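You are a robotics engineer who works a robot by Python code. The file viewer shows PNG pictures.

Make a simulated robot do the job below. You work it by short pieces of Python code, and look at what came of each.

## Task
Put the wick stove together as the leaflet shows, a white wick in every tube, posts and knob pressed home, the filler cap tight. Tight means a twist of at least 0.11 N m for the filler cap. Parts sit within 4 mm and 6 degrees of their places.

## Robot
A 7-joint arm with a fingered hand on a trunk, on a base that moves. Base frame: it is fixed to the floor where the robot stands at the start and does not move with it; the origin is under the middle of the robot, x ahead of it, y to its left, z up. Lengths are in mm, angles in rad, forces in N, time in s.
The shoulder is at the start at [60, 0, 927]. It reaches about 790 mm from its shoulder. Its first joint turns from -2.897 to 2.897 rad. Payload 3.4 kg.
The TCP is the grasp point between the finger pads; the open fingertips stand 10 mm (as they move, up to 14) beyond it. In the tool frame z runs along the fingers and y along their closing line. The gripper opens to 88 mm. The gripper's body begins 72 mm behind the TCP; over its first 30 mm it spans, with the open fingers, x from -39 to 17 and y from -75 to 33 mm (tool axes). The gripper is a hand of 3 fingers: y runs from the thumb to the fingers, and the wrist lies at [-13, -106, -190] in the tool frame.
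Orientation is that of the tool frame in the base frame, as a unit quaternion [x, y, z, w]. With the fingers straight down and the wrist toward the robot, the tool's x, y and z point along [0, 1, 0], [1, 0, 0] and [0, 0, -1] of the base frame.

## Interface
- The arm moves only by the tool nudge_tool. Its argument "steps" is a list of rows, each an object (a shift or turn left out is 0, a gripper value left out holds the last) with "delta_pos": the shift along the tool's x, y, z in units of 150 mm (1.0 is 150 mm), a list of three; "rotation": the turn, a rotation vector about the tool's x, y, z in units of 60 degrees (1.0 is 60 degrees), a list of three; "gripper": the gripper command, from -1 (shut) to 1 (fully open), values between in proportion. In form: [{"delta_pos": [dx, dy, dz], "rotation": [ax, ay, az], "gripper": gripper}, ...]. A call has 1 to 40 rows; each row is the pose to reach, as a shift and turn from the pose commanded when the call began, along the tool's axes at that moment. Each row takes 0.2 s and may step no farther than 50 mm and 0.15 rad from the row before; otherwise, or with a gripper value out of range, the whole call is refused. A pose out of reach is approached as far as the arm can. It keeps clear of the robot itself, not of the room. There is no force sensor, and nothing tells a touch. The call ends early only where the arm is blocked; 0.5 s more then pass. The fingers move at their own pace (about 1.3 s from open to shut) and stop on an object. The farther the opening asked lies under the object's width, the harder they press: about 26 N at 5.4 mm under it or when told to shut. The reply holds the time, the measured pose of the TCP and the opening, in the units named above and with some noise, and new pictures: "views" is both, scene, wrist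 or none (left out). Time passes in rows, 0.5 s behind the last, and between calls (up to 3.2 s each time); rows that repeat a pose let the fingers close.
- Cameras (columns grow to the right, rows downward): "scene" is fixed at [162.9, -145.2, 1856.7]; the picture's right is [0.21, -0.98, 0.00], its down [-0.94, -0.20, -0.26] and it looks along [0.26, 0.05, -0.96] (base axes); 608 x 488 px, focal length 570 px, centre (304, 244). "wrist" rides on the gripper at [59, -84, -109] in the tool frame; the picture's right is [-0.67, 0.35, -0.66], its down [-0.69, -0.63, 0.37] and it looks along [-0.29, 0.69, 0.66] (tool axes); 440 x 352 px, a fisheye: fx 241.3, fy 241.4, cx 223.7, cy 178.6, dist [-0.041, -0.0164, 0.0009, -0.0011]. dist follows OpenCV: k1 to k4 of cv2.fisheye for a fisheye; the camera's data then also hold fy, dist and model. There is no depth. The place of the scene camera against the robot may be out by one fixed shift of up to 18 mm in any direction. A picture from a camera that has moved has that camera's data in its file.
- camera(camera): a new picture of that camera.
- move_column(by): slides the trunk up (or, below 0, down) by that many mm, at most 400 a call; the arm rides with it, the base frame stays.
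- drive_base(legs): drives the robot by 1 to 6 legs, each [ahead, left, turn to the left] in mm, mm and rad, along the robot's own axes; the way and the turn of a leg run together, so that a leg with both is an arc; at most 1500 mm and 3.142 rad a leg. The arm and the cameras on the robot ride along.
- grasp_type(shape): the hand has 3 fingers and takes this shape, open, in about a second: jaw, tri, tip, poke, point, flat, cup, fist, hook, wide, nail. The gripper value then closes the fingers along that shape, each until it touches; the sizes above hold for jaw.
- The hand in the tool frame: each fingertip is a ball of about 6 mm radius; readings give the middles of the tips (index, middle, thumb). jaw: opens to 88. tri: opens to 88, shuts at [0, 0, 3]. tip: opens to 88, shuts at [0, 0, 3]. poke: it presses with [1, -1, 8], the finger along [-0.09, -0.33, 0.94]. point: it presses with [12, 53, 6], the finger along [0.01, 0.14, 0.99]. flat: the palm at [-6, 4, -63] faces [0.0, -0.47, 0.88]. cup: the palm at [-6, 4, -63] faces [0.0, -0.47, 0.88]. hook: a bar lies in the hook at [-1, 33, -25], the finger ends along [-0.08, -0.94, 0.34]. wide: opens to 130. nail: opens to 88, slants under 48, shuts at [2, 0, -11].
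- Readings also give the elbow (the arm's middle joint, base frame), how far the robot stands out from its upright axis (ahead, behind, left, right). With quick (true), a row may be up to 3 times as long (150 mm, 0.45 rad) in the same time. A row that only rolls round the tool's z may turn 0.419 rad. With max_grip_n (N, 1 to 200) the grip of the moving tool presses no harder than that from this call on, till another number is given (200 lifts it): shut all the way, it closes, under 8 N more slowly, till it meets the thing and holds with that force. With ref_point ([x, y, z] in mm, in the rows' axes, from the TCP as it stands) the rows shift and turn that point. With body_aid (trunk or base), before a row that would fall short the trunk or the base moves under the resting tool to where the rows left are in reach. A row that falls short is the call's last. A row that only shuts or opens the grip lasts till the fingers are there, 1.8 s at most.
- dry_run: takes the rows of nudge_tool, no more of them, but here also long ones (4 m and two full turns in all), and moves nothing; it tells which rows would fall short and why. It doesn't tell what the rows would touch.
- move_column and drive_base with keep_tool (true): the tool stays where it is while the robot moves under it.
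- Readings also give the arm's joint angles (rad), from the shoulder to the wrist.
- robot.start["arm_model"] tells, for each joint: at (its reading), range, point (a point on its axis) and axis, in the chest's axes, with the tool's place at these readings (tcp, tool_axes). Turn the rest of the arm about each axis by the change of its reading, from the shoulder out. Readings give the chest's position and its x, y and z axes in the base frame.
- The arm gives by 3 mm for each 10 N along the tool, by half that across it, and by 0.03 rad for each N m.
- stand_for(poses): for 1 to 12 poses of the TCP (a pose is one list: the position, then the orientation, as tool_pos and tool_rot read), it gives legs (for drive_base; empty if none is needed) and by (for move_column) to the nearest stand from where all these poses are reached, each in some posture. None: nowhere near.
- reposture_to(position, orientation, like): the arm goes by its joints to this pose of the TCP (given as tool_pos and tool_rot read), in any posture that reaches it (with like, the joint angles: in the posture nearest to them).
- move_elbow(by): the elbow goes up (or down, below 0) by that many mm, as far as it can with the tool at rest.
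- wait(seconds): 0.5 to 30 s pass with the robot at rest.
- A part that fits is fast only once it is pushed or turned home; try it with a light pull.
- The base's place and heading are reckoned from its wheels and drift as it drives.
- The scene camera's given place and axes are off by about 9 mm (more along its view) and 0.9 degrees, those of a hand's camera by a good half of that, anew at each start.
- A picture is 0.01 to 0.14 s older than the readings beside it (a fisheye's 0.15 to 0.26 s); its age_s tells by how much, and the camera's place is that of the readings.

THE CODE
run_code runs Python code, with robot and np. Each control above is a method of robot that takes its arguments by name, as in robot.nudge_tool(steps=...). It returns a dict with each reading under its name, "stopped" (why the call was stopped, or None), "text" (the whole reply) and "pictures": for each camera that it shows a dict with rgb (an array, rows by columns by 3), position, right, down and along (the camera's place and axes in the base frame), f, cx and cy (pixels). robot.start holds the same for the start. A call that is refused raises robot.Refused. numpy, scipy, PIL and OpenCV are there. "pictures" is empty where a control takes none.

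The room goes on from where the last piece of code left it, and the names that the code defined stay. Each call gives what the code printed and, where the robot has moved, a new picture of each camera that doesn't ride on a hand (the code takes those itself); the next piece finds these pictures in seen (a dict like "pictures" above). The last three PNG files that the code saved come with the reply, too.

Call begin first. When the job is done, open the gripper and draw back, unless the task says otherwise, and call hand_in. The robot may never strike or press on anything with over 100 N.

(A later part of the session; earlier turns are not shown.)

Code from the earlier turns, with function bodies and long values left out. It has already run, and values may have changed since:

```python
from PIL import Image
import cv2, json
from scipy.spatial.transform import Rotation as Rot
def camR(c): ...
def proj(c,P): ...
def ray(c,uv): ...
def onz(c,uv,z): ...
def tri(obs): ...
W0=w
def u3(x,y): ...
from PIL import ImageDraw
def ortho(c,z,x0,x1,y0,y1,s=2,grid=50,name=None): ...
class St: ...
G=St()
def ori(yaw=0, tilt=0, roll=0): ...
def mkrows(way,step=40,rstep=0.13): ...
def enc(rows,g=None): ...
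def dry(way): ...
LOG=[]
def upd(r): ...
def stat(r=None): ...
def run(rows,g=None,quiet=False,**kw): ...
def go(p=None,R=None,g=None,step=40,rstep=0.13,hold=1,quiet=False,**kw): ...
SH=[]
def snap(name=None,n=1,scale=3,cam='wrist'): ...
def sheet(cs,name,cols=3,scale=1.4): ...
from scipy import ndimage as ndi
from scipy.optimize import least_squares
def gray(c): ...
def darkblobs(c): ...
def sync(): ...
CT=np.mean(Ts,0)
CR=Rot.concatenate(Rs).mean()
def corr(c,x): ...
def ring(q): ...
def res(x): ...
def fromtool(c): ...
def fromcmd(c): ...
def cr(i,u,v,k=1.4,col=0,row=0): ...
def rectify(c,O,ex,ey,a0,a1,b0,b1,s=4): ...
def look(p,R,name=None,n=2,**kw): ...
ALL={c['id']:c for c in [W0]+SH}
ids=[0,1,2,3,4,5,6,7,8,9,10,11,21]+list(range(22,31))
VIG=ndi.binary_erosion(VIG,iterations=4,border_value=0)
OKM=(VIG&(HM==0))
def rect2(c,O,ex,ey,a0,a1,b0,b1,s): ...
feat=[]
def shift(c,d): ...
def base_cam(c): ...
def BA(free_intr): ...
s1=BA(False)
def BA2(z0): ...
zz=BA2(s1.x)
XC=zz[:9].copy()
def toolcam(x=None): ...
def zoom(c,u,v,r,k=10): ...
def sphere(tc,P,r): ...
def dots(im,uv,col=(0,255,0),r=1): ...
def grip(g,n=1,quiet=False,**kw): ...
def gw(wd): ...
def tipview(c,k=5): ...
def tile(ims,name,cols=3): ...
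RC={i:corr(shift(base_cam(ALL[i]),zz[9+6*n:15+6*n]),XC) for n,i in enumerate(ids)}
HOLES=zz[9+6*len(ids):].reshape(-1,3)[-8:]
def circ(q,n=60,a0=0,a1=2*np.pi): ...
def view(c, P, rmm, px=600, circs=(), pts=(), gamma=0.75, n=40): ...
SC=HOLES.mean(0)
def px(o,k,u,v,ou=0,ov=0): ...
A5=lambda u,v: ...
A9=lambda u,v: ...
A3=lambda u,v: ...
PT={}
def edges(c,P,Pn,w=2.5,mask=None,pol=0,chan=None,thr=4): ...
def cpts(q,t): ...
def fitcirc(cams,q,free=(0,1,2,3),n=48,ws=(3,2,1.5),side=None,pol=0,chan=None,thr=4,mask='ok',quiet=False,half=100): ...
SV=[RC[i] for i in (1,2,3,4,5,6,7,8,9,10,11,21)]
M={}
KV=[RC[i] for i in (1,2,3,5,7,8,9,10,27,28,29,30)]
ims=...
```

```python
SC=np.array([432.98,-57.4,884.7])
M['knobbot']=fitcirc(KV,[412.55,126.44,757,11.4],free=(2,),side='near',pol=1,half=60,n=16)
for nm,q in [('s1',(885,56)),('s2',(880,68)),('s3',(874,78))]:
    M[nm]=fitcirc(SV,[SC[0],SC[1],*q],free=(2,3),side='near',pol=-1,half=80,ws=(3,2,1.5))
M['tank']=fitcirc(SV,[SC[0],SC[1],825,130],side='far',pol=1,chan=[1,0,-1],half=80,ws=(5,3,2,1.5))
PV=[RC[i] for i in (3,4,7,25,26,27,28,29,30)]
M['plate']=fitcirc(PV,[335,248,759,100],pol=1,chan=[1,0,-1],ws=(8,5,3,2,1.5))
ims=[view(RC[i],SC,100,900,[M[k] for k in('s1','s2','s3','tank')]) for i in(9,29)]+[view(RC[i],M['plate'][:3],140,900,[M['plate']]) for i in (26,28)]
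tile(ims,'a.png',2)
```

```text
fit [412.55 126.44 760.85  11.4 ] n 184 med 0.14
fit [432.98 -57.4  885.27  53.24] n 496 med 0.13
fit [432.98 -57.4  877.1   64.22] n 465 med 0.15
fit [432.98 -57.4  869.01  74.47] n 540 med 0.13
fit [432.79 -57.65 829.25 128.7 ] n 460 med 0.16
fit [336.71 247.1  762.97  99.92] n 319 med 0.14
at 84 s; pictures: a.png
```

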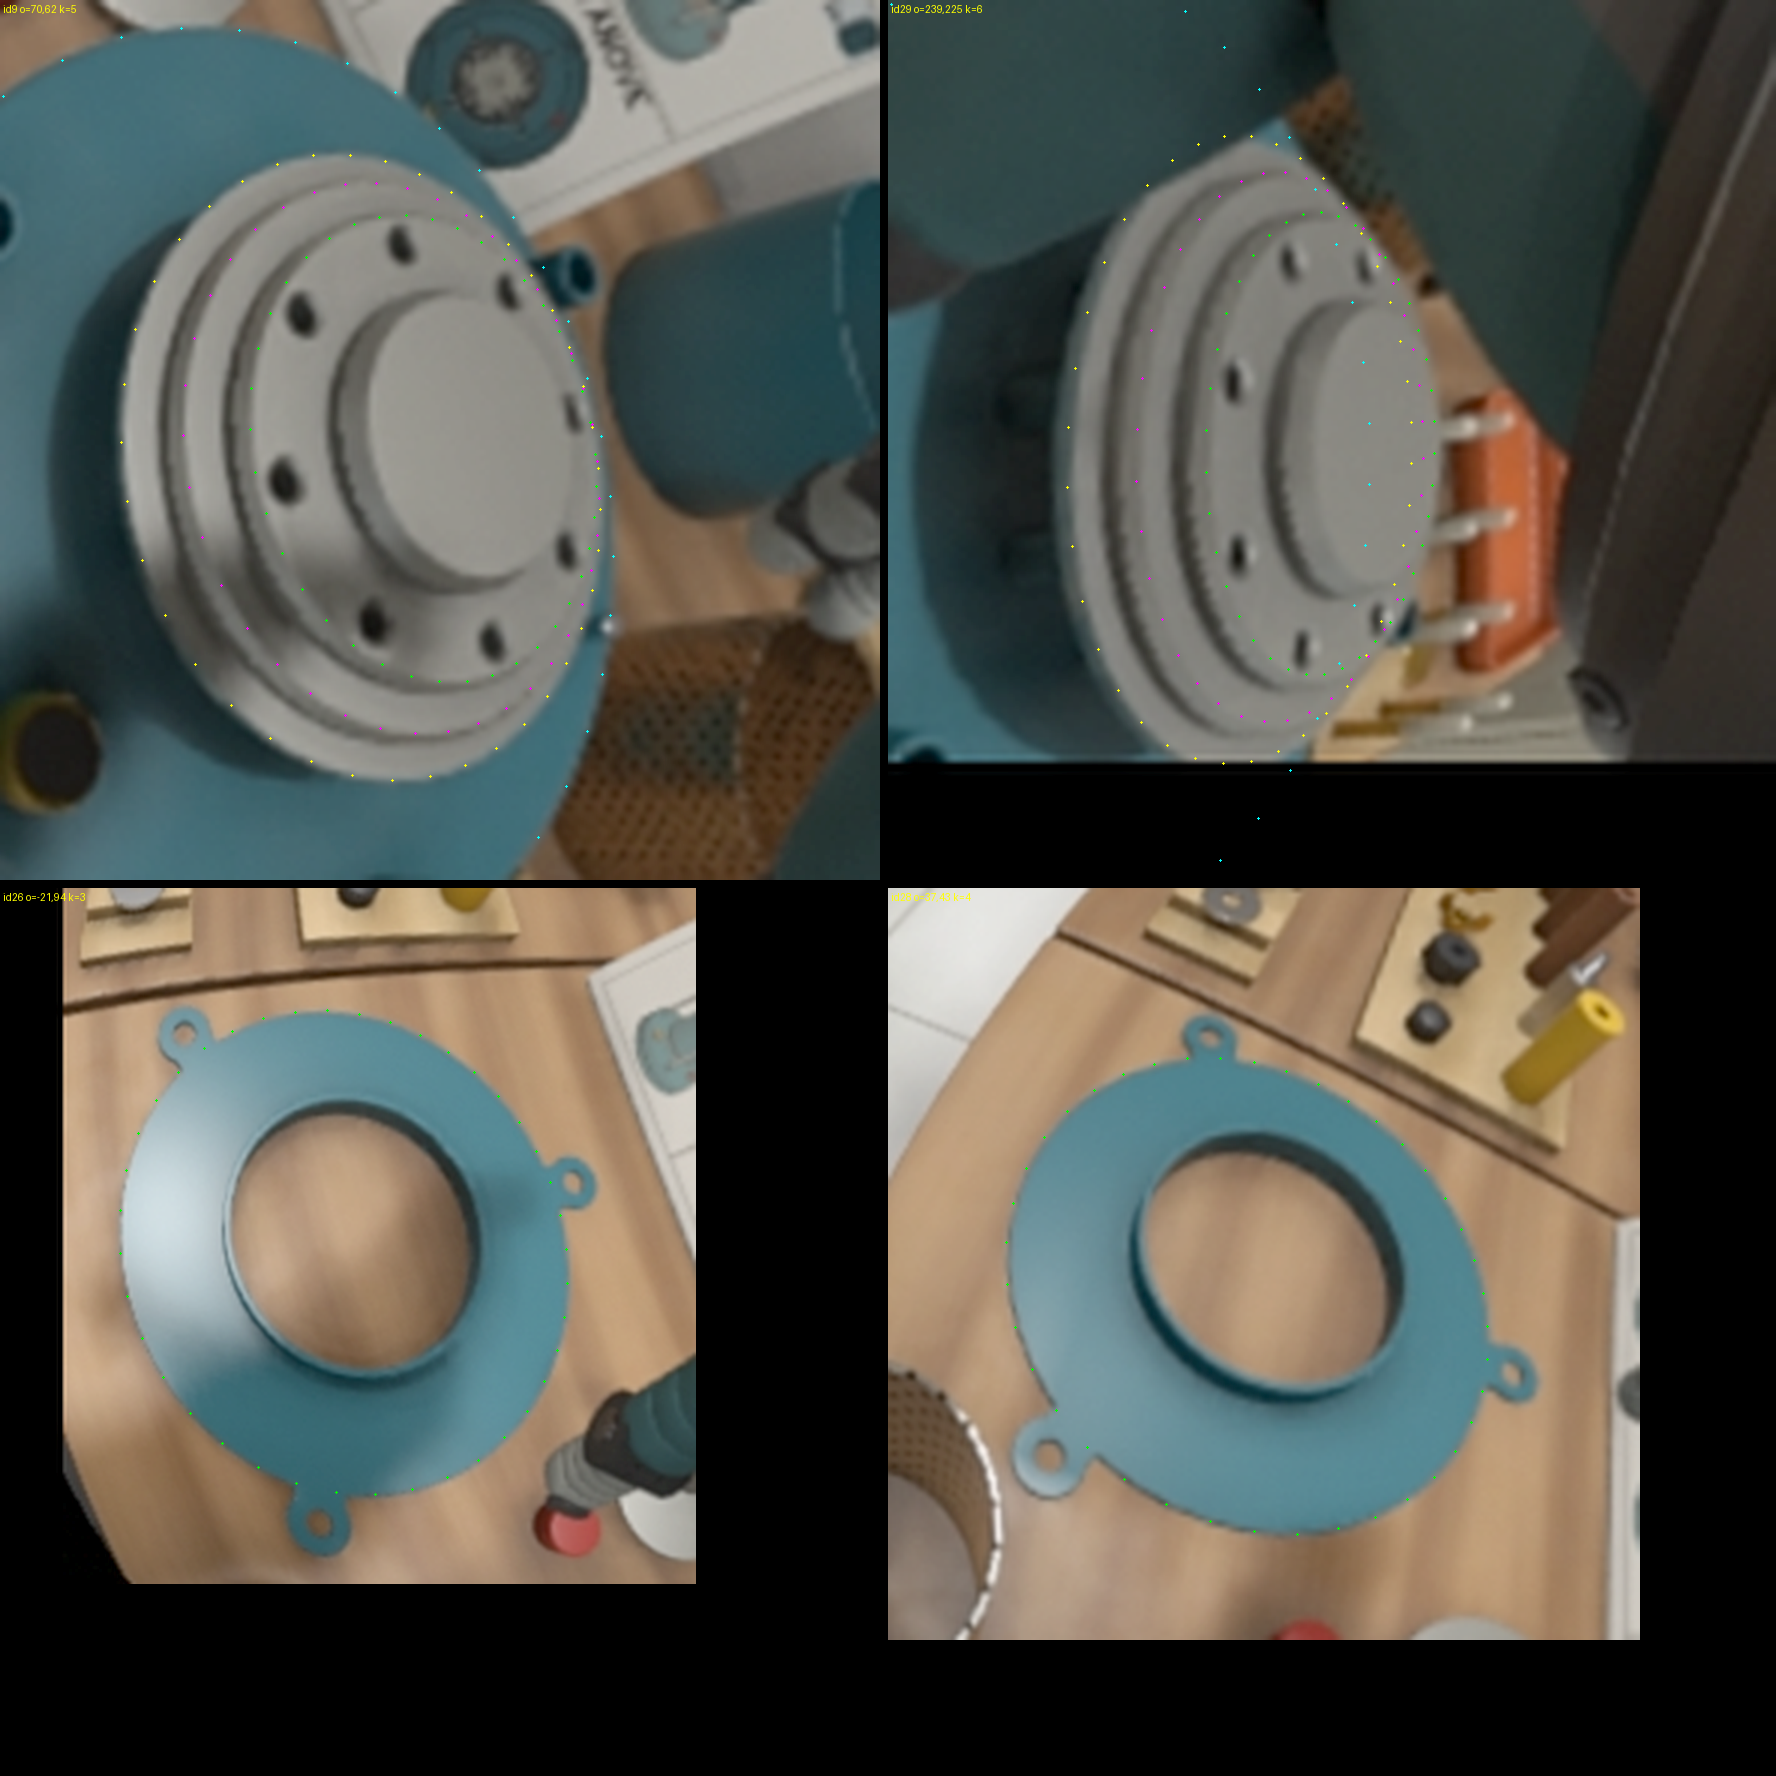

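```python
HOLES=ring([432.98,-57.4,884.75,46.1,np.radians(-5.63)]); print(np.abs(HOLES-zz[9+6*len(ids):].reshape(-1,3)[-8:]).max())
# stove edge features: name,(circle),side,pol,chan,half,n
FE={'boss':('near',-1,None,80,30),'s1':('near',-1,None,80,40),'s2':('near',-1,None,80,40),'s3':('near',-1,None,80,40),'tank':('far',1,[1,0,-1],80,40),'sockL':(None,1,None,0,16),'sockB':(None,1,None,0,16),'sockR':(None,1,None,0,16)}
G.T=np.zeros(6)   # odometry -> world: rotation about origin then shift
def o2w(p,R=None):
    Q=Rot.from_rotvec(G.T[3:]); return Q.apply(p)+G.T[:3] if R is None else (Q.apply(p)+G.T[:3],Q*R)
def prior(c):
    e=corr(base_cam(c),XC); T=c.get('T',G.T); Q=Rot.from_rotvec(T[3:]); e['position']=Q.apply(e['position'])+T[:3]; e['right'],e['down'],e['along']=(Q.as_matrix()@camR(e)).T; return e
def loc(c,use=None,holes=range(8),sp=0.8,sr=0.1,ws=(3,2,1.5),mask=None,quiet=False,c0=None):
    c0=c0 or prior(c); d=np.zeros(6); b=darkblobs(c) if len(holes) else []; mask=OKM if mask is None else mask
    for w_ in ws:
        cc=shift(c0,d); D=[]
        for k in (use or FE):
            side,pol,chan,half,n=FE[k]; q=M[k]; t=np.linspace(0,2*np.pi,n,endpoint=False)
            if side:
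                a=np.arctan2(cc['position'][1]-q[1],cc['position'][0]-q[0])+(np.pi if side=='far' else 0); t=a+np.radians(np.linspace(-half,half,n))
            P=cpts(q,t); ok,e,nr,_=edges(cc,P,(cpts(q,t+0.01),cpts(q+[0,0,0,0.5],t)),w_,mask,pol,chan,4)
            if ok.sum()>=4: D.append((P[ok],e[ok],nr[ok]))
        P=np.concatenate([x[0] for x in D]); E=np.concatenate([x[1] for x in D]); N=np.concatenate([x[2] for x in D])
        HP=[];HU=[]
        if len(b):
            uv=proj(cc,HOLES)
            for k in holes:
                dd=np.linalg.norm(b[:,:2]-uv[k],axis=1)
                if dd.min()<w_+0.3: HP.append(HOLES[k]); HU.append(b[dd.argmin(),:2])
        def res(z):
            e=shift(c0,z); r=((proj(e,P)-E)*N).sum(1)/0.5; r=np.sign(r)*np.sqrt(np.log1p((r/0.7)**2))*0.7
            if HP:
                h_=((proj(e,np.array(HP))-np.array(HU))/0.2).ravel(); r=np.r_[r,np.sign(h_)*np.sqrt(np.log1p((h_/1.5)**2))*1.5]
            return np.r_[r,z[:3]/sp,z[3:]/np.radians(sr)]
        s=least_squares(res,d,x_scale=[1,1,1,.005,.005,.005]); d=s.x
    e=shift(c0,d); e['d']=d
    if not quiet: print('loc',c.get('id'),d[:3],np.degrees(d[3:]),'n',len(P),len(HP),'med',np.median(abs(((proj(e,P)-E)*N).sum(1))).round(2))
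    return e
for i in (2,3,4,5,6,7,8,9,10,29,30):
    e=loc(ALL[i],quiet=True); e2=loc(ALL[i],holes=[],quiet=True)
    f_=lambda e:(camR(RC[i])@camR(e).T@(SC-e['position'])+RC[i]['position']-SC)
    print(i,f_(e),f_(e2))
```

```text
0.25790933278506145
2 [-0.28  0.1   0.38] [-0.21  0.12  0.2 ]
3 [ 0.22  0.16 -0.36] [ 0.26  0.17 -0.45]
4 [ 0.16  0.23 -0.42] [ 0.2   0.24 -0.47]
5 [-0.09  0.04  0.17] [-0.    0.09 -0.  ]
6 [-0.35  0.59  0.94] [-0.3   0.58  1.01]
7 [ 0.03 -0.01  0.  ] [ 0.1   0.02 -0.25]
8 [-0.05 -0.06 -0.15] [-0.01 -0.07 -0.36]
9 [ 0.05 -0.05 -0.04] [ 0.07 -0.05 -0.03]
10 [-0.02  0.03  0.16] [0.   0.05 0.27]
29 [-2.54  1.23 -2.68] [-2.6   1.18 -2.63]
30 [-0.92 -0.15  0.74] [-0.92 -0.15  0.74]
at 84 s; pictures: none, as the robot has not moved
```

```python
go([440,50,990],ori(10))
i0=len(SH)
for p_,R_ in [([520,-150,940],ori(10)),([520,-190,930],ori(50)),([470,-280,930],ori(20)),([430,-330,930],ori(30)),([440,-260,930],ori(-30)),([420,-370,900],ori(-10))]:
    look(p_,R_)
sheet(SH[i0:],'a.png')
for c in SH[i0:]:
    try: RC[c['id']]=loc(c)
    except Exception as e: print(c['id'],e); RC[c['id']]=prior(c)
```

```text
t=87.8 pos=[440.0, 49.2, 991.0] err=[ 0.  -0.8  1. ] rerr=[-0.22 -0.26 -0.02] w=79.1 q=[-0.066, -0.26, -0.002, 1.963, 0.089, 0.794, -0.154] stop=None
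t=90.0 pos=[520.8, -152.9, 941.6] err=[ 0.8 -2.9  1.6] rerr=[-0.22 -0.26 -0.02] w=79.1 q=[0.161, 0.243, -0.365, 1.588, 0.623, 0.88, -0.965] stop=None
t=93.4 pos=[521.4, -190.4, 932.0] err=[ 1.4 -0.4  2. ] rerr=[ 0.03 -0.25  0.01] w=79.1 q=[0.469, 0.627, -0.237, 1.063, 0.792, 1.477, -1.62] stop=None
t=96.2 pos=[472.2, -281.3, 930.0] err=[ 2.2 -1.3  0. ] rerr=[ 0.03 -0.16  0.11] w=79.1 q=[0.553, 0.478, -0.358, 1.304, 0.817, 1.237, -1.429] stop=None
t=98.4 pos=[431.4, -332.8, 931.1] err=[ 1.4 -2.8  1.1] rerr=[-0.06 -0.1  -0.  ] w=79.1 q=[0.744, 0.625, -0.339, 1.08, 0.848, 1.485, -1.632] stop=None
t=102.1 pos=[442.7, -260.9, 930.1] err=[ 2.7 -0.9  0.1] rerr=[-0.08 -0.31 -0.16] w=79.1 q=[0.197, 0.077, -0.483, 1.819, 0.211, 0.621, -0.272] stop=None
t=104.8 pos=[421.5, -370.4, 900.4] err=[ 1.5 -0.4  0.4] rerr=[-0.25 -0.06 -0.14] w=79.1 q=[0.644, 0.449, -0.421, 1.454, 0.812, 0.941, -1.197] stop=None
loc 40 [ 0.84  0.1  -0.44] [ 0.01 -0.07  0.  ] n 150 4 med 0.11
loc 41 [ 0.77 -0.92  0.22] [ 0.04 -0.03  0.03] n 227 7 med 0.12
loc 42 [ 0.77 -0.51 -0.11] [ 0.01 -0.06  0.01] n 150 5 med 0.09
loc 43 [-0.06 -1.35  0.13] [-0.01 -0.04  0.01] n 165 3 med 0.11
loc 44 [ 0.15 -1.16  0.14] [-0.05 -0.01 -0.05] n 30 0 med 0.21
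45 need at least one array to concatenate
at 106 s; pictures: scene, a.png
```

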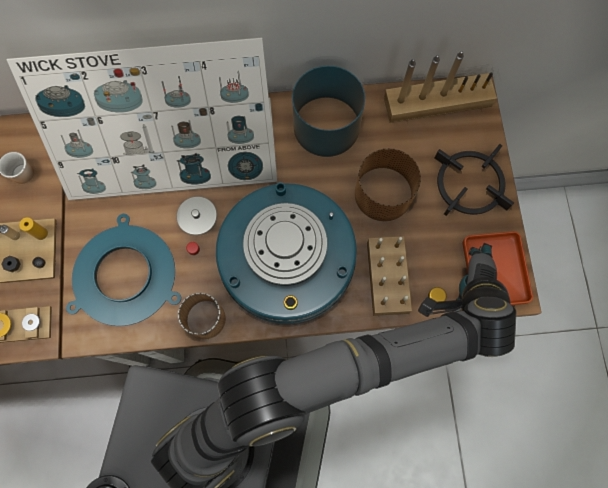

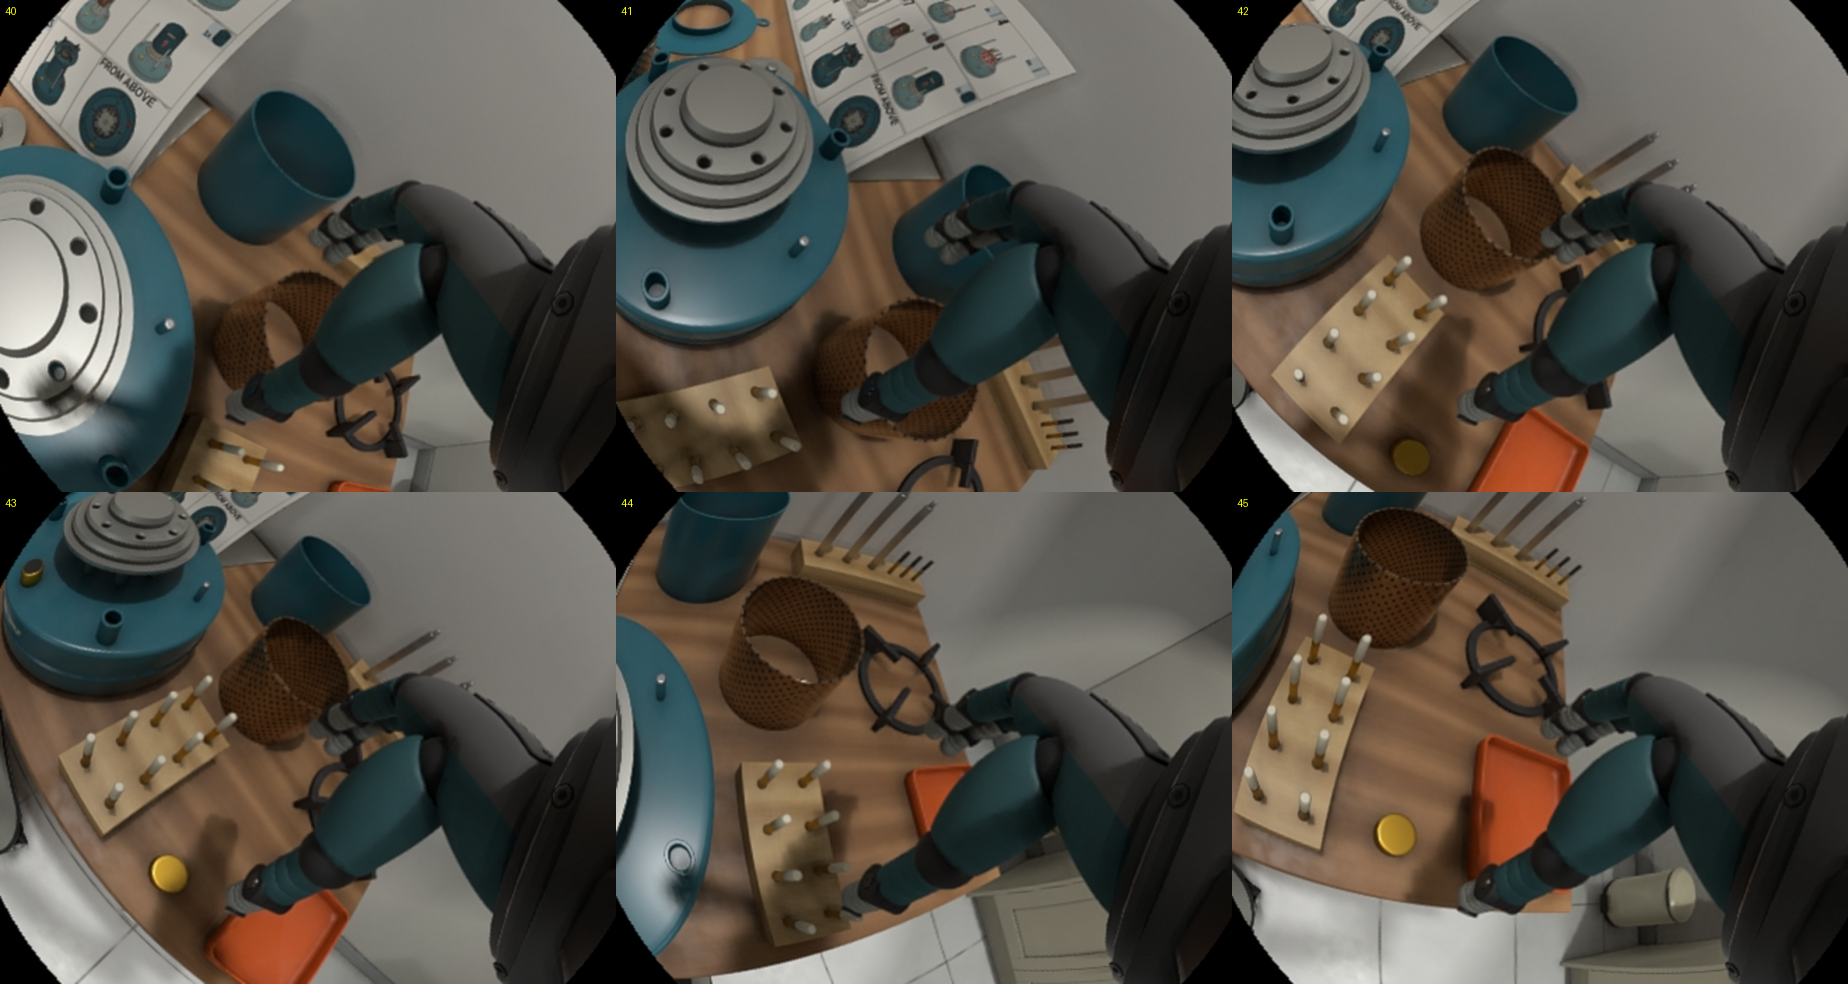

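```python
def sp(i,u,v):
    n=i-40; return (RC[i],cr(i,u,v,col=n%3,row=n//3))
print(tri([sp(40,169,324),sp(41,804,241),sp(42,1386,132),sp(43,206,585),sp(44,661,678)]))
P,e=tri([sp(42,1411,457),sp(43,170,873),sp(45,1396,833)]); print(P,e)
CV=[RC[i] for i in (42,43,45,1,5,7)]+[prior(W0|{'meas':(np.array(robot.start['tool_pos']),Rot.from_quat(robot.start['tool_rot']))})]
M['cap']=fitcirc(CV,[P[0],P[1],P[2],15],chan=[.5,.5,-1],pol=-1,side='far',half=90,n=24)
M['capbot']=fitcirc(CV,M['cap']-[0,0,14,0],free=(2,),chan=[.5,.5,-1],pol=-1,side='near',half=60,n=24)
M['stem']=np.array([507.3,-127.3,854,3.3])
ims=[view(RC[i],M['stem'][:3]-[0,0,8],22,450,[M['stem'],M['stem']-[0,0,20,0]],n=12) for i in (40,41,42,43)]+[view(c,M['cap'][:3],25,450,[M['cap'],M['capbot']],n=24) for c in CV[:3]+CV[-1:]]+[view(RC[i],M['fill'][:3],25,450,[M['fill']+[0,0,1,3],M['fill']+[0,0,-10,3]],n=24) for i in (43,30,4,10)]
tile(ims,'a.png',4)
```

```text
(array([ 508.37, -127.27,  852.12]), [0.46, 0.36, 0.35, 0.23, 0.24])
[ 415.56 -354.02  774.2 ] [0.56, 0.86, 1.57]
fit [ 414.36 -352.83  776.35   14.99] n 125 med 0.19
fit [ 414.36 -352.83  773.18   14.99] n 131 med 0.22
at 106 s; pictures: a.png
```

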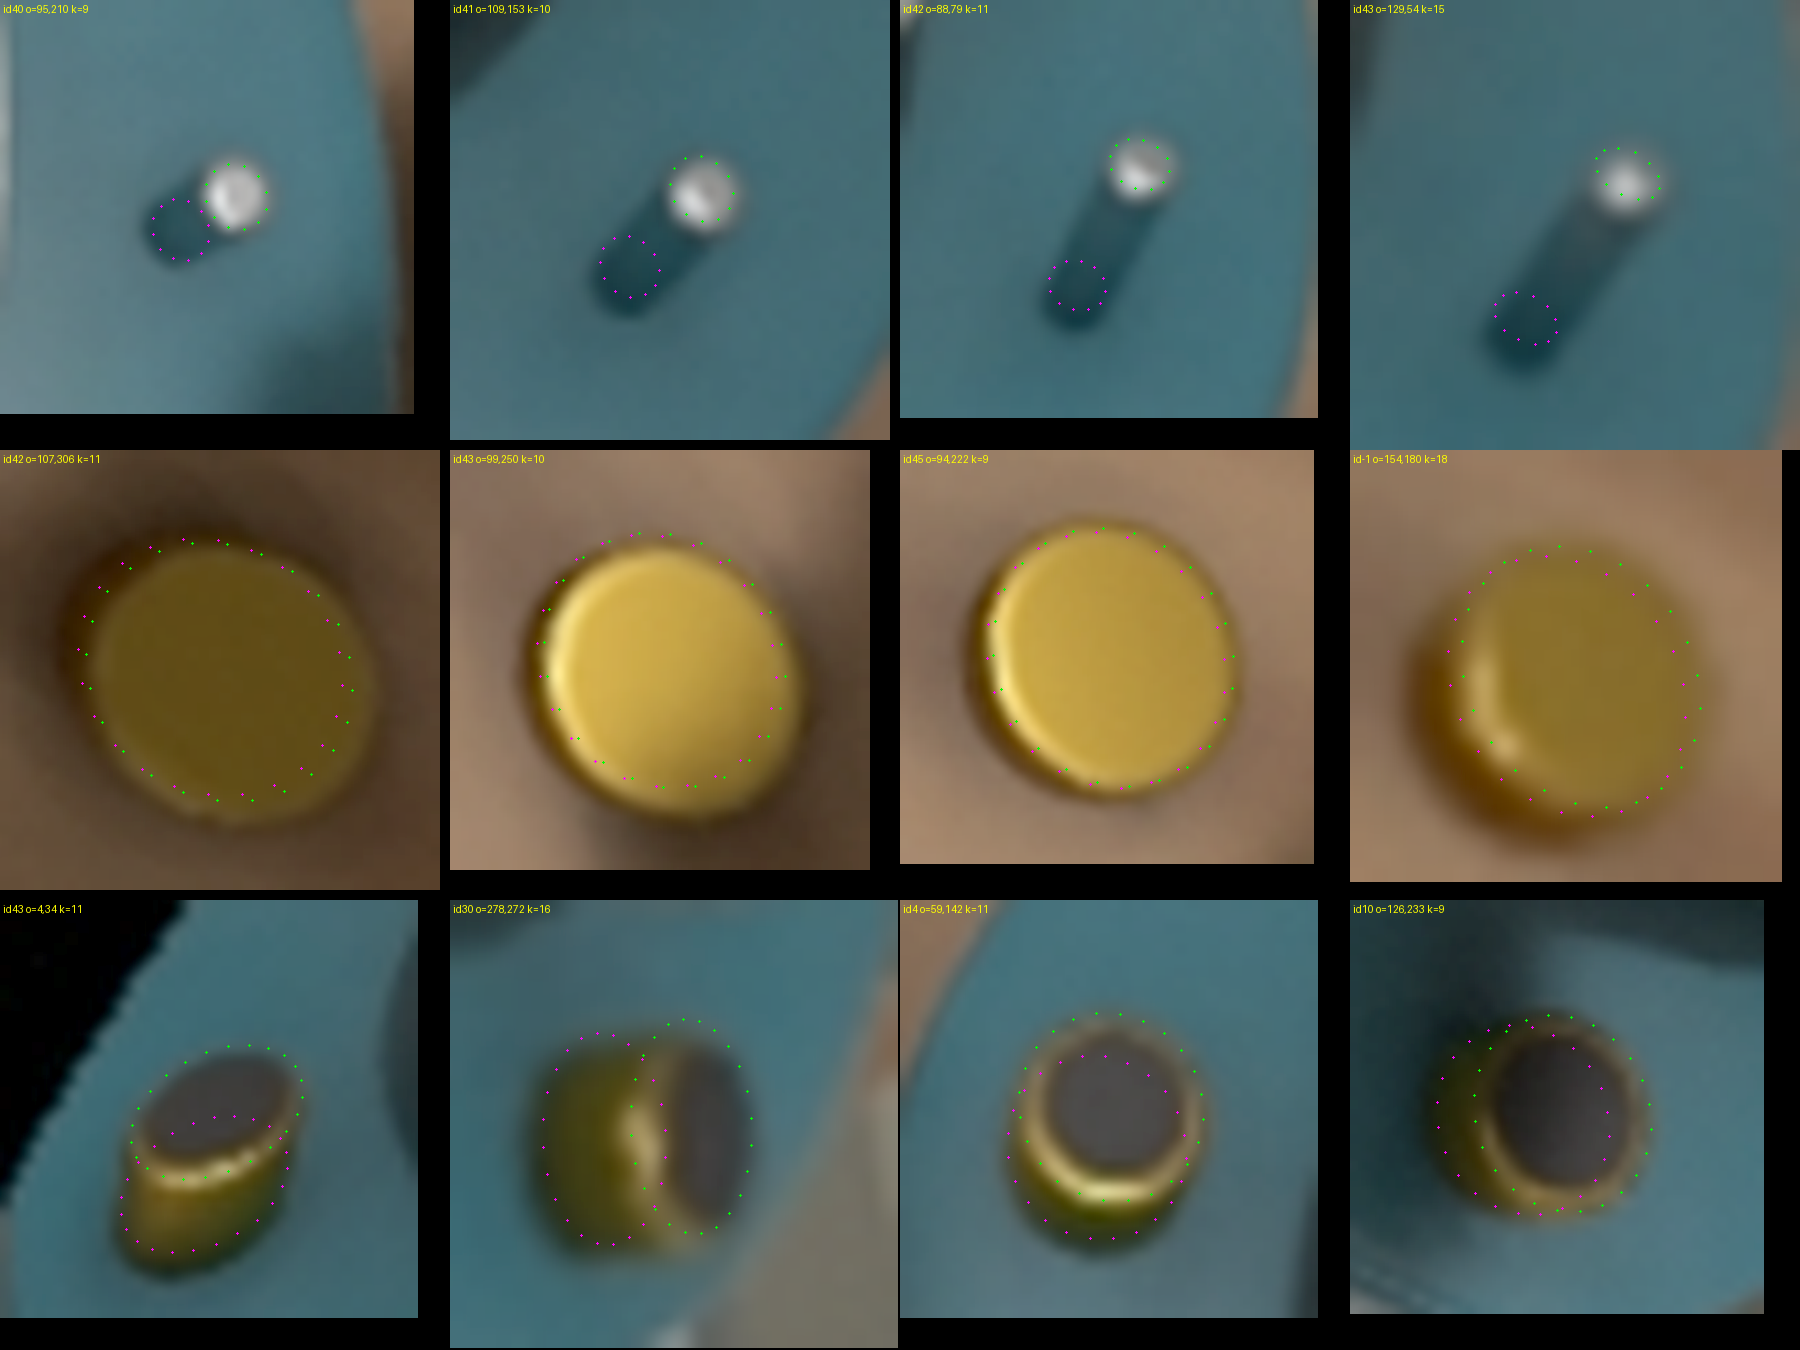

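```python
M['stem']=np.array([507.9,-127.3,853.5,3.4]); M['cap']=np.array([414.6,-353.5,775,16.])
def upd(r):
    G.last=r; G.op=np.array(r['tool_pos'],float); G.oR=Rot.from_quat(r['tool_rot']); G.mp,G.mR=o2w(G.op,G.oR); G.w=r['width']; LOG.append({k:v for k,v in r.items() if k not in('pictures','text')})
def snap(name=None,n=2,scale=3,cam='wrist'):
    cs=[robot.camera(camera=cam) for _ in range(n)]
    c=dict(cs[-1]['pictures'][cam])
    if n>1:
        c['rgb']=np.mean([x['pictures'][cam]['rgb'].astype(float) for x in cs],0).round().astype(np.uint8)
    c['cmd']=(G.p.copy(),G.R); c['meas']=(G.op.copy(),G.oR); c['rd']=LOG[-1]; c['T']=G.T.copy(); c['id']=len(SH); SH.append(c)
    if name: Image.fromarray(c['rgb']).resize((c['rgb'].shape[1]*scale,c['rgb'].shape[0]*scale),Image.LANCZOS).save(name)
    return c
upd(G.last)
TC=toolcam(); TCR=Rot.from_matrix(camR(TC))
def tcp_of(e):
    R=Rot.from_matrix(camR(e))*TCR.inv(); return e['position']-R.apply(TC['position']),R
def anchor(e,k=1.0):
    p,R=tcp_of(e); dp=p-G.p; dr=(R*G.R.inv()).as_rotvec(); G.p=G.p+k*dp; G.R=Rot.from_rotvec(k*dr)*G.R
    print('anchor',dp,np.degrees(dr))
def intool(c):
    d=dict(TC); d['rgb']=c['rgb']; d['id']=c['id']; return d
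def via(pts,R=None,**kw):
    way=[(np.asarray(p[0],float),p[1]) if isinstance(p,tuple) else (np.asarray(p,float),R or G.R) for p in pts]
    rows=mkrows(way,kw.pop('step',40),kw.pop('rstep',0.13)); rows+=[rows[-1]]*kw.pop('hold',2); return run(rows,**kw)
via([([420,-330,980],ori(-5)),([450,-80,990],ori(0)),([420,120,960],ori(-35))])
grip(gw(34),n=3)
c=look([412.5+1,126.4+1.5,830],ori(-35))
e=prior(c); anchor(e,0.7)
k=fitcirc([e],M['knob'],free=(0,1),side='far',chan=[1,-1,0],pol=-1,half=85,n=24,mask=None)
tile([view(e,M['knob'][:3],90,900,[M['knob'],k,M['lid']],n=24)],'a.png')
```

```text
t=112.0 pos=[420.8, 119.3, 960.5] err=[ 0.8 -0.7  0.5] rerr=[-0.15  0.05  0.03] w=79.1 q=[0.316, -0.157, 0.805, 1.911, -0.524, 1.089, 1.299] stop=None
w 33.6 tips [[5.3, 22.4, 3.7], [-8.6, 24.1, 3.2], [-0.4, -22.7, 2.4]] err [ 0.9 -0.8  0.5]
t=115.6 pos=[413.2, 126.2, 828.9] err=[-0.3 -1.7 -1.1] rerr=[-0.15  0.05  0.03] w=33.9 q=[0.272, 0.098, 0.894, 2.178, -0.932, 0.897, 1.826] stop=None
anchor [ 0.92 -1.78 -0.55] [-0.21  0.02  0.04]
fit [411.53 126.32 776.57  11.38] n 24 med 0.12
at 116 s; pictures: scene, a.png
```

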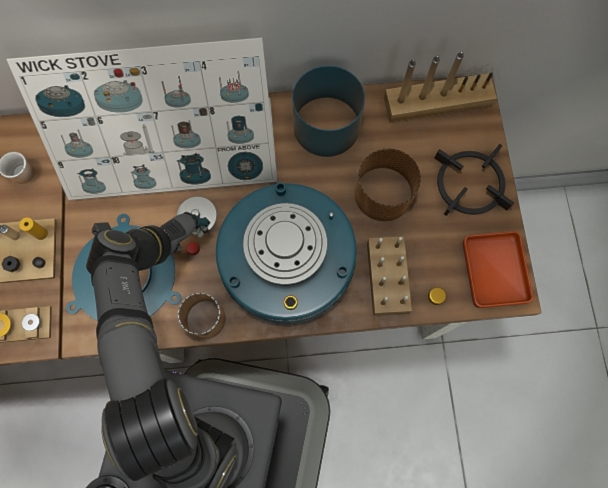

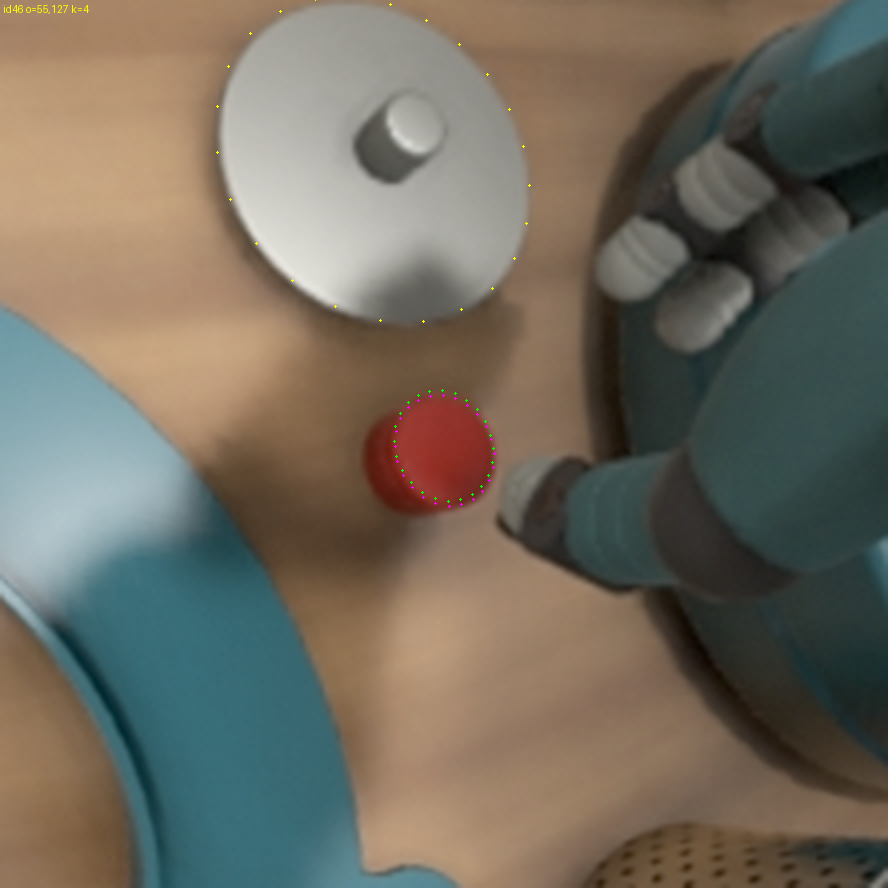

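```python
R_=ori(-35); K=np.array([412.1,126.3,0])
tgt=K-R_.apply([-1.2,0,0])
go(tgt+[0,0,795],R_,step=25)
c=look(tgt+[0,0,773],R_,step=10)
e=prior(c)
tile([view(e,M['knob'][:3],60,900,[k],n=24)],'a.png'); print(tcp_of(e)[0])
```

```text
t=116.6 pos=[413.1, 126.8, 795.1] err=[ 0.31 -0.48  0.1 ] rerr=[-0.26 -0.    0.03] w=33.9 q=[0.216, 0.211, 0.859, 2.215, -1.093, 0.892, 1.997] stop=None
t=117.8 pos=[413.1, 128.3, 771.6] err=[ 0.31  1.02 -1.4 ] rerr=[-0.15  0.05  0.03] w=33.9 q=[0.175, 0.29, 0.82, 2.227, -1.197, 0.892, 2.1] stop=None
[413.27 127.4  772.18]
at 118 s; pictures: scene, a.png
```

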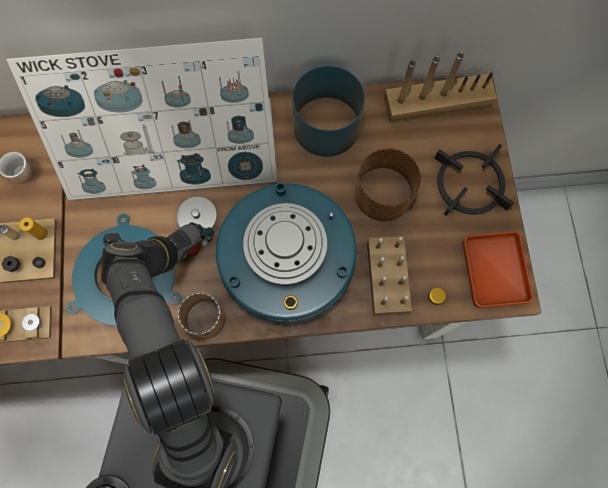

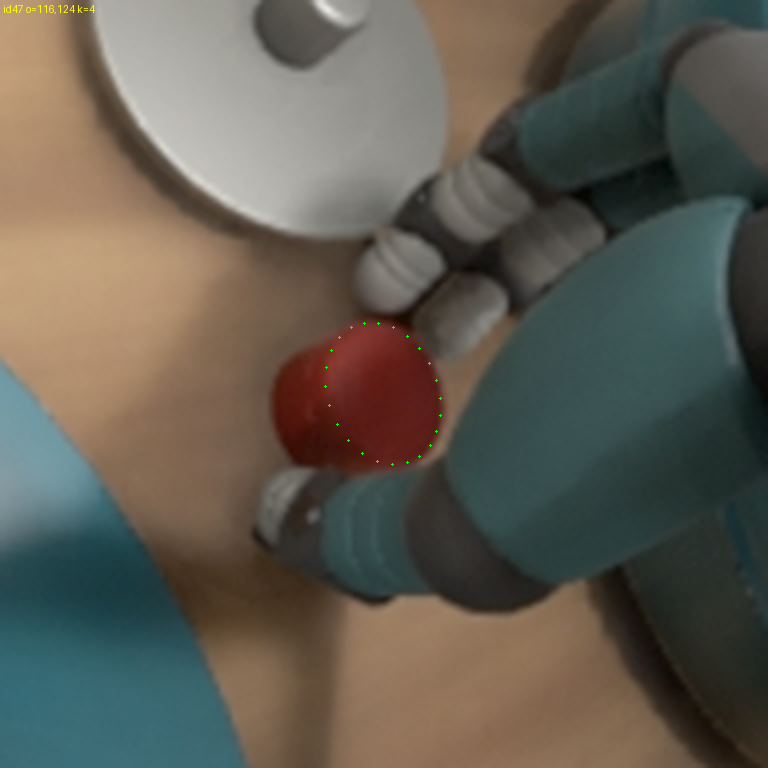

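```python
c0=c
grip(gw(14),n=4); c1=snap()
go(G.p+[0,0,25],step=10,hold=3); print(G.last['fingertips']); c2=snap()
kq=np.array([-1.2,0,-4,11.6])
tile([view(intool(x),[0,0,0],35,600,[kq,kq+[0,0,17,0]],n=24) for x in (c0,c1,c2)],'a.png')
```

```text
w 17.1 tips [[5.5, 12.7, 3.3], [-9.3, 14.8, 2.7], [0.0, -15.8, 1.9]] err [ 0.31  1.02 -1.4 ]
t=121.6 pos=[413.7, 129.0, 797.2] err=[ 0.91  1.72 -0.8 ] rerr=[-0.15  0.05  0.03] w=17.2 q=[0.211, 0.199, 0.852, 2.213, -1.077, 0.888, 1.983] stop=None
[[5.5, 12.7, 3.3], [-9.3, 14.8, 2.7], [0.5, -13.9, 2.0]]
at 122 s; pictures: scene, a.png
```

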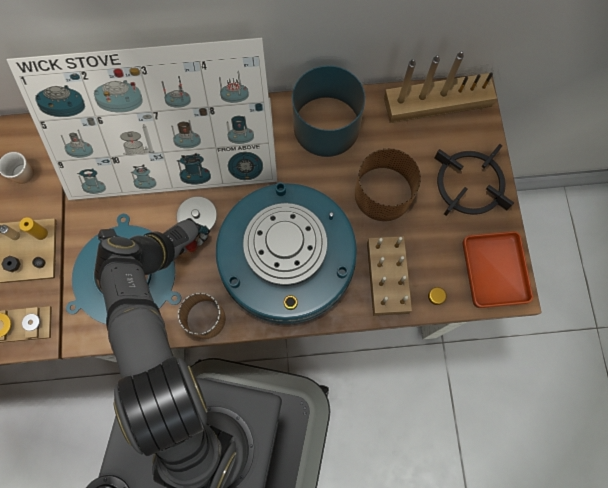

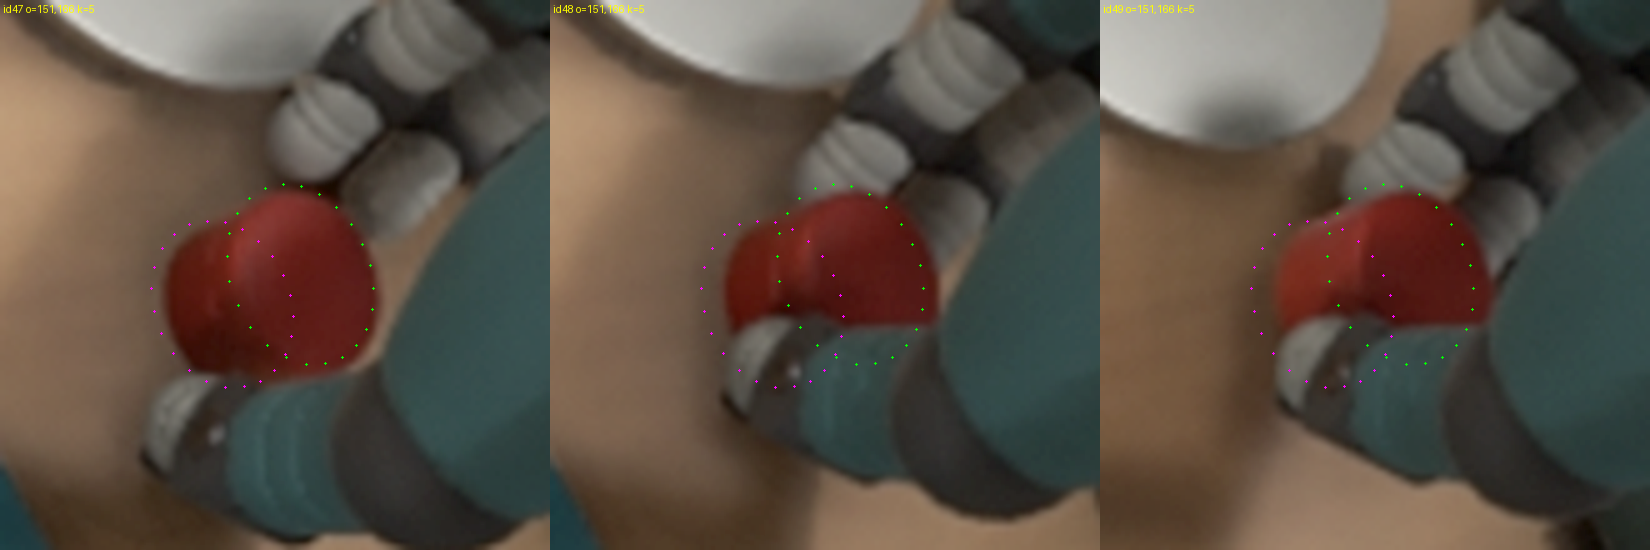

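```python
def cyl_hull(c,top,ax,h,r,rnd=1.0,n=48):
    ax=np.asarray(ax,float)/np.linalg.norm(ax); a=np.cross(ax,[1,0,0]); a/=np.linalg.norm(a); b=np.cross(ax,a); t=np.linspace(0,2*np.pi,n,endpoint=False); ring_=np.cos(t)[:,None]*a+np.sin(t)[:,None]*b
    P=np.concatenate([top+ax*s+rr*ring_ for s,rr in((0,r-rnd),(0.3*rnd,r-0.3*rnd),(rnd,r),(h-rnd,r),(h-0.3*rnd,r-0.3*rnd),(h,r-rnd))]); uv=proj(c,P)
    from scipy.spatial import ConvexHull
    return ConvexHull(uv)
def hull_d(H,pts): return (pts@H.equations[:,:2].T+H.equations[:,2]).max(1)
def hull_pts(H,step=1.0):
    V=H.points[H.vertices]; V=np.r_[V,V[:1]]; L=np.r_[0,np.cumsum(np.linalg.norm(np.diff(V,axis=0),axis=1))]; s=np.arange(0,L[-1],step); return np.c_[np.interp(s,L,V[:,0]),np.interp(s,L,V[:,1])]
def contour(val,level,box):
    u0,v0,u1,v1=box; k=8; sub=cv2.resize(val[v0:v1,u0:u1].astype(np.float32),None,fx=k,fy=k,interpolation=cv2.INTER_CUBIC)
    cs,_=cv2.findContours((sub>level).astype(np.uint8),cv2.RETR_EXTERNAL,cv2.CHAIN_APPROX_NONE); cc=max(cs,key=len)[::4,0]
    return (cc+.5)/k-.5+[u0,v0]
def redness(c): x=c['rgb'].astype(float); return (x[...,0]-x[...,1])/(x[...,0]+x[...,1]+10)
ims=[]
for c,cut in((c0,240),(c1,228),(c2,228)):
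    pts=contour(redness(c),0.33,(170,190,240,260)); pts=pts[pts[:,1]<cut]; tc=intool(c)
    def mod(z): 
        ax=np.array([z[3],z[4],1.]); return cyl_hull(tc,np.array([z[0],z[1],z[2]])-ax*8.5,ax,17.2,z[5],1.2)
    for tl in (0.001,0.2):
        s=least_squares(lambda z:np.r_[hull_d(mod(z),pts)/0.3/3,(z[2]-3.7)/0.3,z[3:5]/tl,(z[5]-11.7)/0.2],[-1.2,0,3.7,0,0,11.7],loss='soft_l1'); print(s.x,np.median(abs(hull_d(mod(s.x),pts))))
    im,f=zoom(c,205,222,35,8); dots(im,f(pts),(255,255,0),1); dots(im,f(hull_pts(mod(s.x),2)),(0,255,0),1); ims.append(im)
tile(ims,'a.png')
```

```text
[-2.22  0.23  3.73 -0.   -0.   11.5 ] 0.511931102121423
[-2.29  0.26  3.71  0.03 -0.09 11.52] 0.43133112422473374
[-3.39  0.97  3.66  0.    0.   11.65] 0.2603747609844902
[-3.53  1.03  3.65  0.08 -0.02 11.7 ] 0.18133998947557473
[-3.73  1.06  3.57  0.    0.   11.73] 0.4149527936583155
[-3.74  1.12  3.56  0.04  0.01 11.72] 0.35053768627186344
at 122 s; pictures: a.png
```

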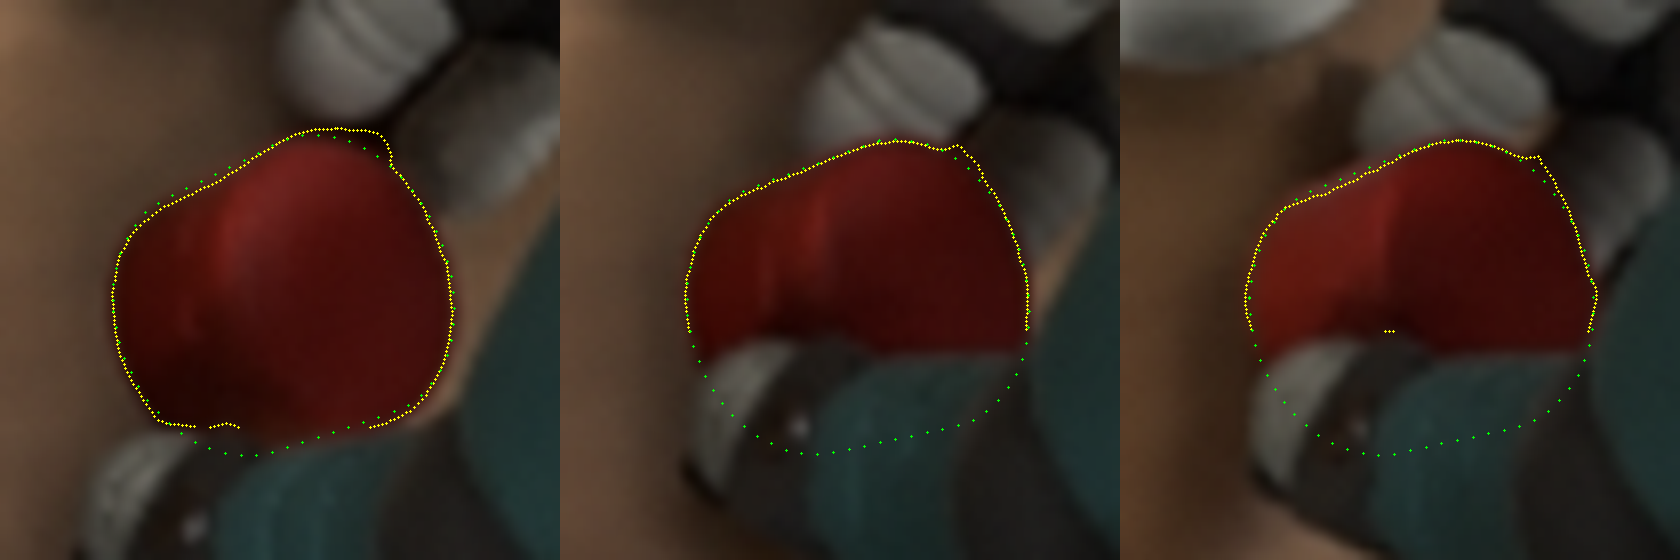

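```python
OB=np.array([-3.7,0.9,12.2])  # knob bottom centre in tool
R_=ori(47); S=M['stem'][:3]
def over(P,R,ob): return np.asarray(P,float)-R.apply(ob)
via([([415,125,950],ori(-35)),([470,0,960],ori(5)),(over(S+[0,0,80],R_,OB),R_)])
c=look(over(S+[0,0,25],R_,OB),R_,step=20)
def handmask(c=None,extra=None):
    m=OKM.copy(); m2=np.zeros((352,440),np.uint8); cv2.fillPoly(m2,[np.array([(165,200),(215,160),(300,120),(440,150),(440,352),(340,352),(300,260),(230,275),(165,255)])],1); return VIG&(m2==0)
HM2=handmask()
e=loc(c,mask=HM2); anchor(e)
tile([view(e,S,70,900,[M['stem'],M['s3'],M['s2'],M['s1']],n=60)],'a.png')
```

```text
t=125.5 pos=[504.4, -126.2, 946.7] err=[-0.18 -0.77  1.  ] rerr=[-0.15 -0.06  0.08] w=16.6 q=[0.37, 0.37, -0.178, 1.388, 0.723, 1.306, -1.522] stop=None
t=127.2 pos=[505.1, -125.8, 891.0] err=[ 0.52 -0.37  0.3 ] rerr=[-0.04 -0.11  0.08] w=17.4 q=[0.38, 0.403, -0.161, 1.517, 0.759, 1.178, -1.63] stop=None
loc 50 [-0.1   0.14 -0.01] [0.02 0.   0.05] n 209 7 med 0.15
anchor [ 0.33 -0.99  0.22] [-0.1  -0.07 -0.11]
at 127 s; pictures: scene, a.png
```

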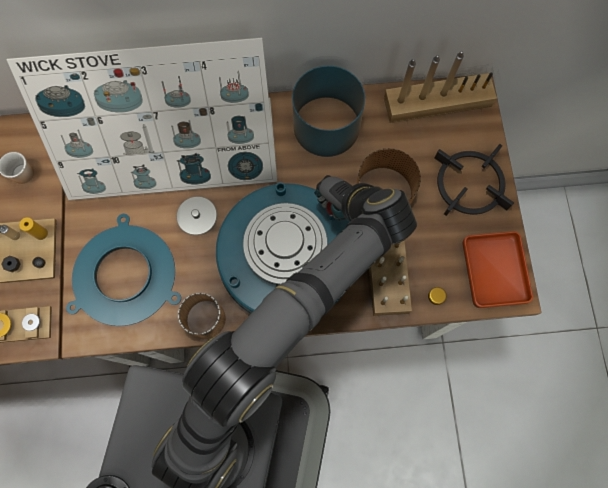

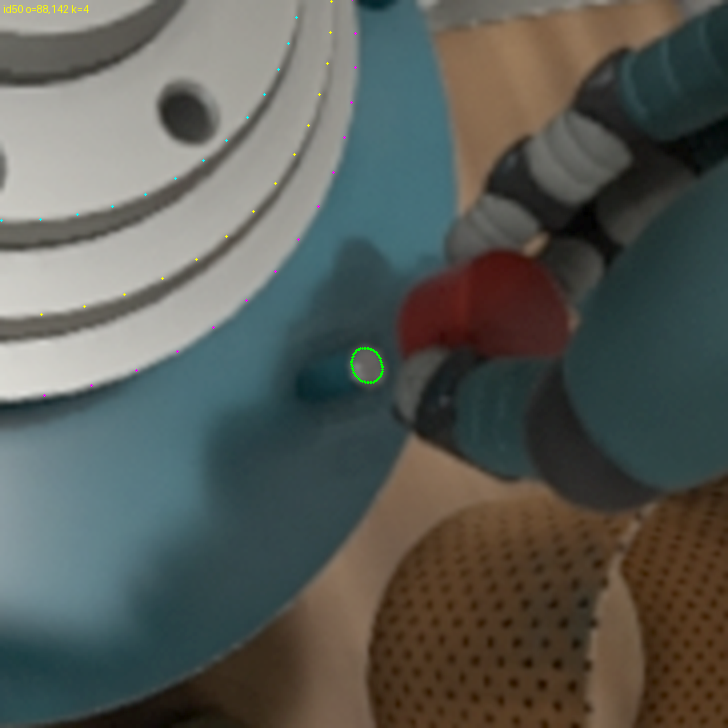

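```python
def knobfit(c,z0=3.6,cut=228):
    pts=contour(redness(c),0.33,(170,185,245,260)); pts=pts[pts[:,1]<cut]; tc=intool(c)
    def mod(z): 
        ax=np.array([z[3],z[4],1.]); return cyl_hull(tc,np.array([z[0],z[1],z[2]])-ax*8.5,ax,17.2,z[5],1.2)
    s=least_squares(lambda z:np.r_[hull_d(mod(z),pts)/0.3/3,(z[2]-z0)/0.3,z[3:5]/0.1,(z[5]-11.7)/0.2],[-3,0,3.7,0,0,11.7],loss='soft_l1'); print('knob',s.x,np.median(abs(hull_d(mod(s.x),pts))).round(2)); return s.x
knobfit(c); print(G.last['fingertips'])
def probe(p,R=None,step=4,mask=None,**kw):
    go(p,R,step=step,hold=3,quiet=True); c=snap(); e=loc(c,mask=HM2 if mask is None else mask,quiet=True,**kw); a,Ra=tcp_of(e)
    print('cmd',G.p,'vis-cmd',a-G.p,'read-cmd',G.mp-G.p,'rot',np.degrees((Ra*G.R.inv()).as_rotvec()),'w',G.w); return c,e
c,e=probe(over(S+[0,0,3],R_,OB),R_,step=10); anchor(e)
ims=[view(e,S,40,500)]
for dz in (-2,-6):
    c,e=probe(over(S+[0,0,dz],R_,OB),R_); knobfit(c); ims.append(view(e,S,40,500))
tile(ims,'a.png')
```

```text
knob [-2.79  4.8   3.38  0.04 -0.08  8.16] 1.07
[[5.5, 12.7, 3.3], [-9.1, 13.3, 2.8], [0.5, -13.9, 2.0]]
cmd [ 504.58 -125.43  868.7 ] vis-cmd [0.62 0.5  0.44] read-cmd [ 0.02  1.03 -0.8 ] rot [-0.04 -0.16 -0.07] w 17.5
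anchor [0.62 0.5  0.44] [-0.04 -0.16 -0.07]
cmd [ 504.58 -125.43  863.7 ] vis-cmd [-0.12  0.04 -0.03] read-cmd [-1.08 -0.27 -0.2 ] rot [ 0.01 -0.14 -0.06] w 17.3
knob [-4.14  1.56  3.11 -0.04 -0.01 10.64] 0.53
cmd [ 504.58 -125.43  859.7 ] vis-cmd [-0.65  0.49 -0.27] read-cmd [-1.38  0.93 -0.5 ] rot [ 0.   -0.14 -0.09] w 17.7
knob [-5.12  2.34  3.68 -0.02 -0.06 10.93] 0.45
at 131 s; pictures: scene, a.png
```

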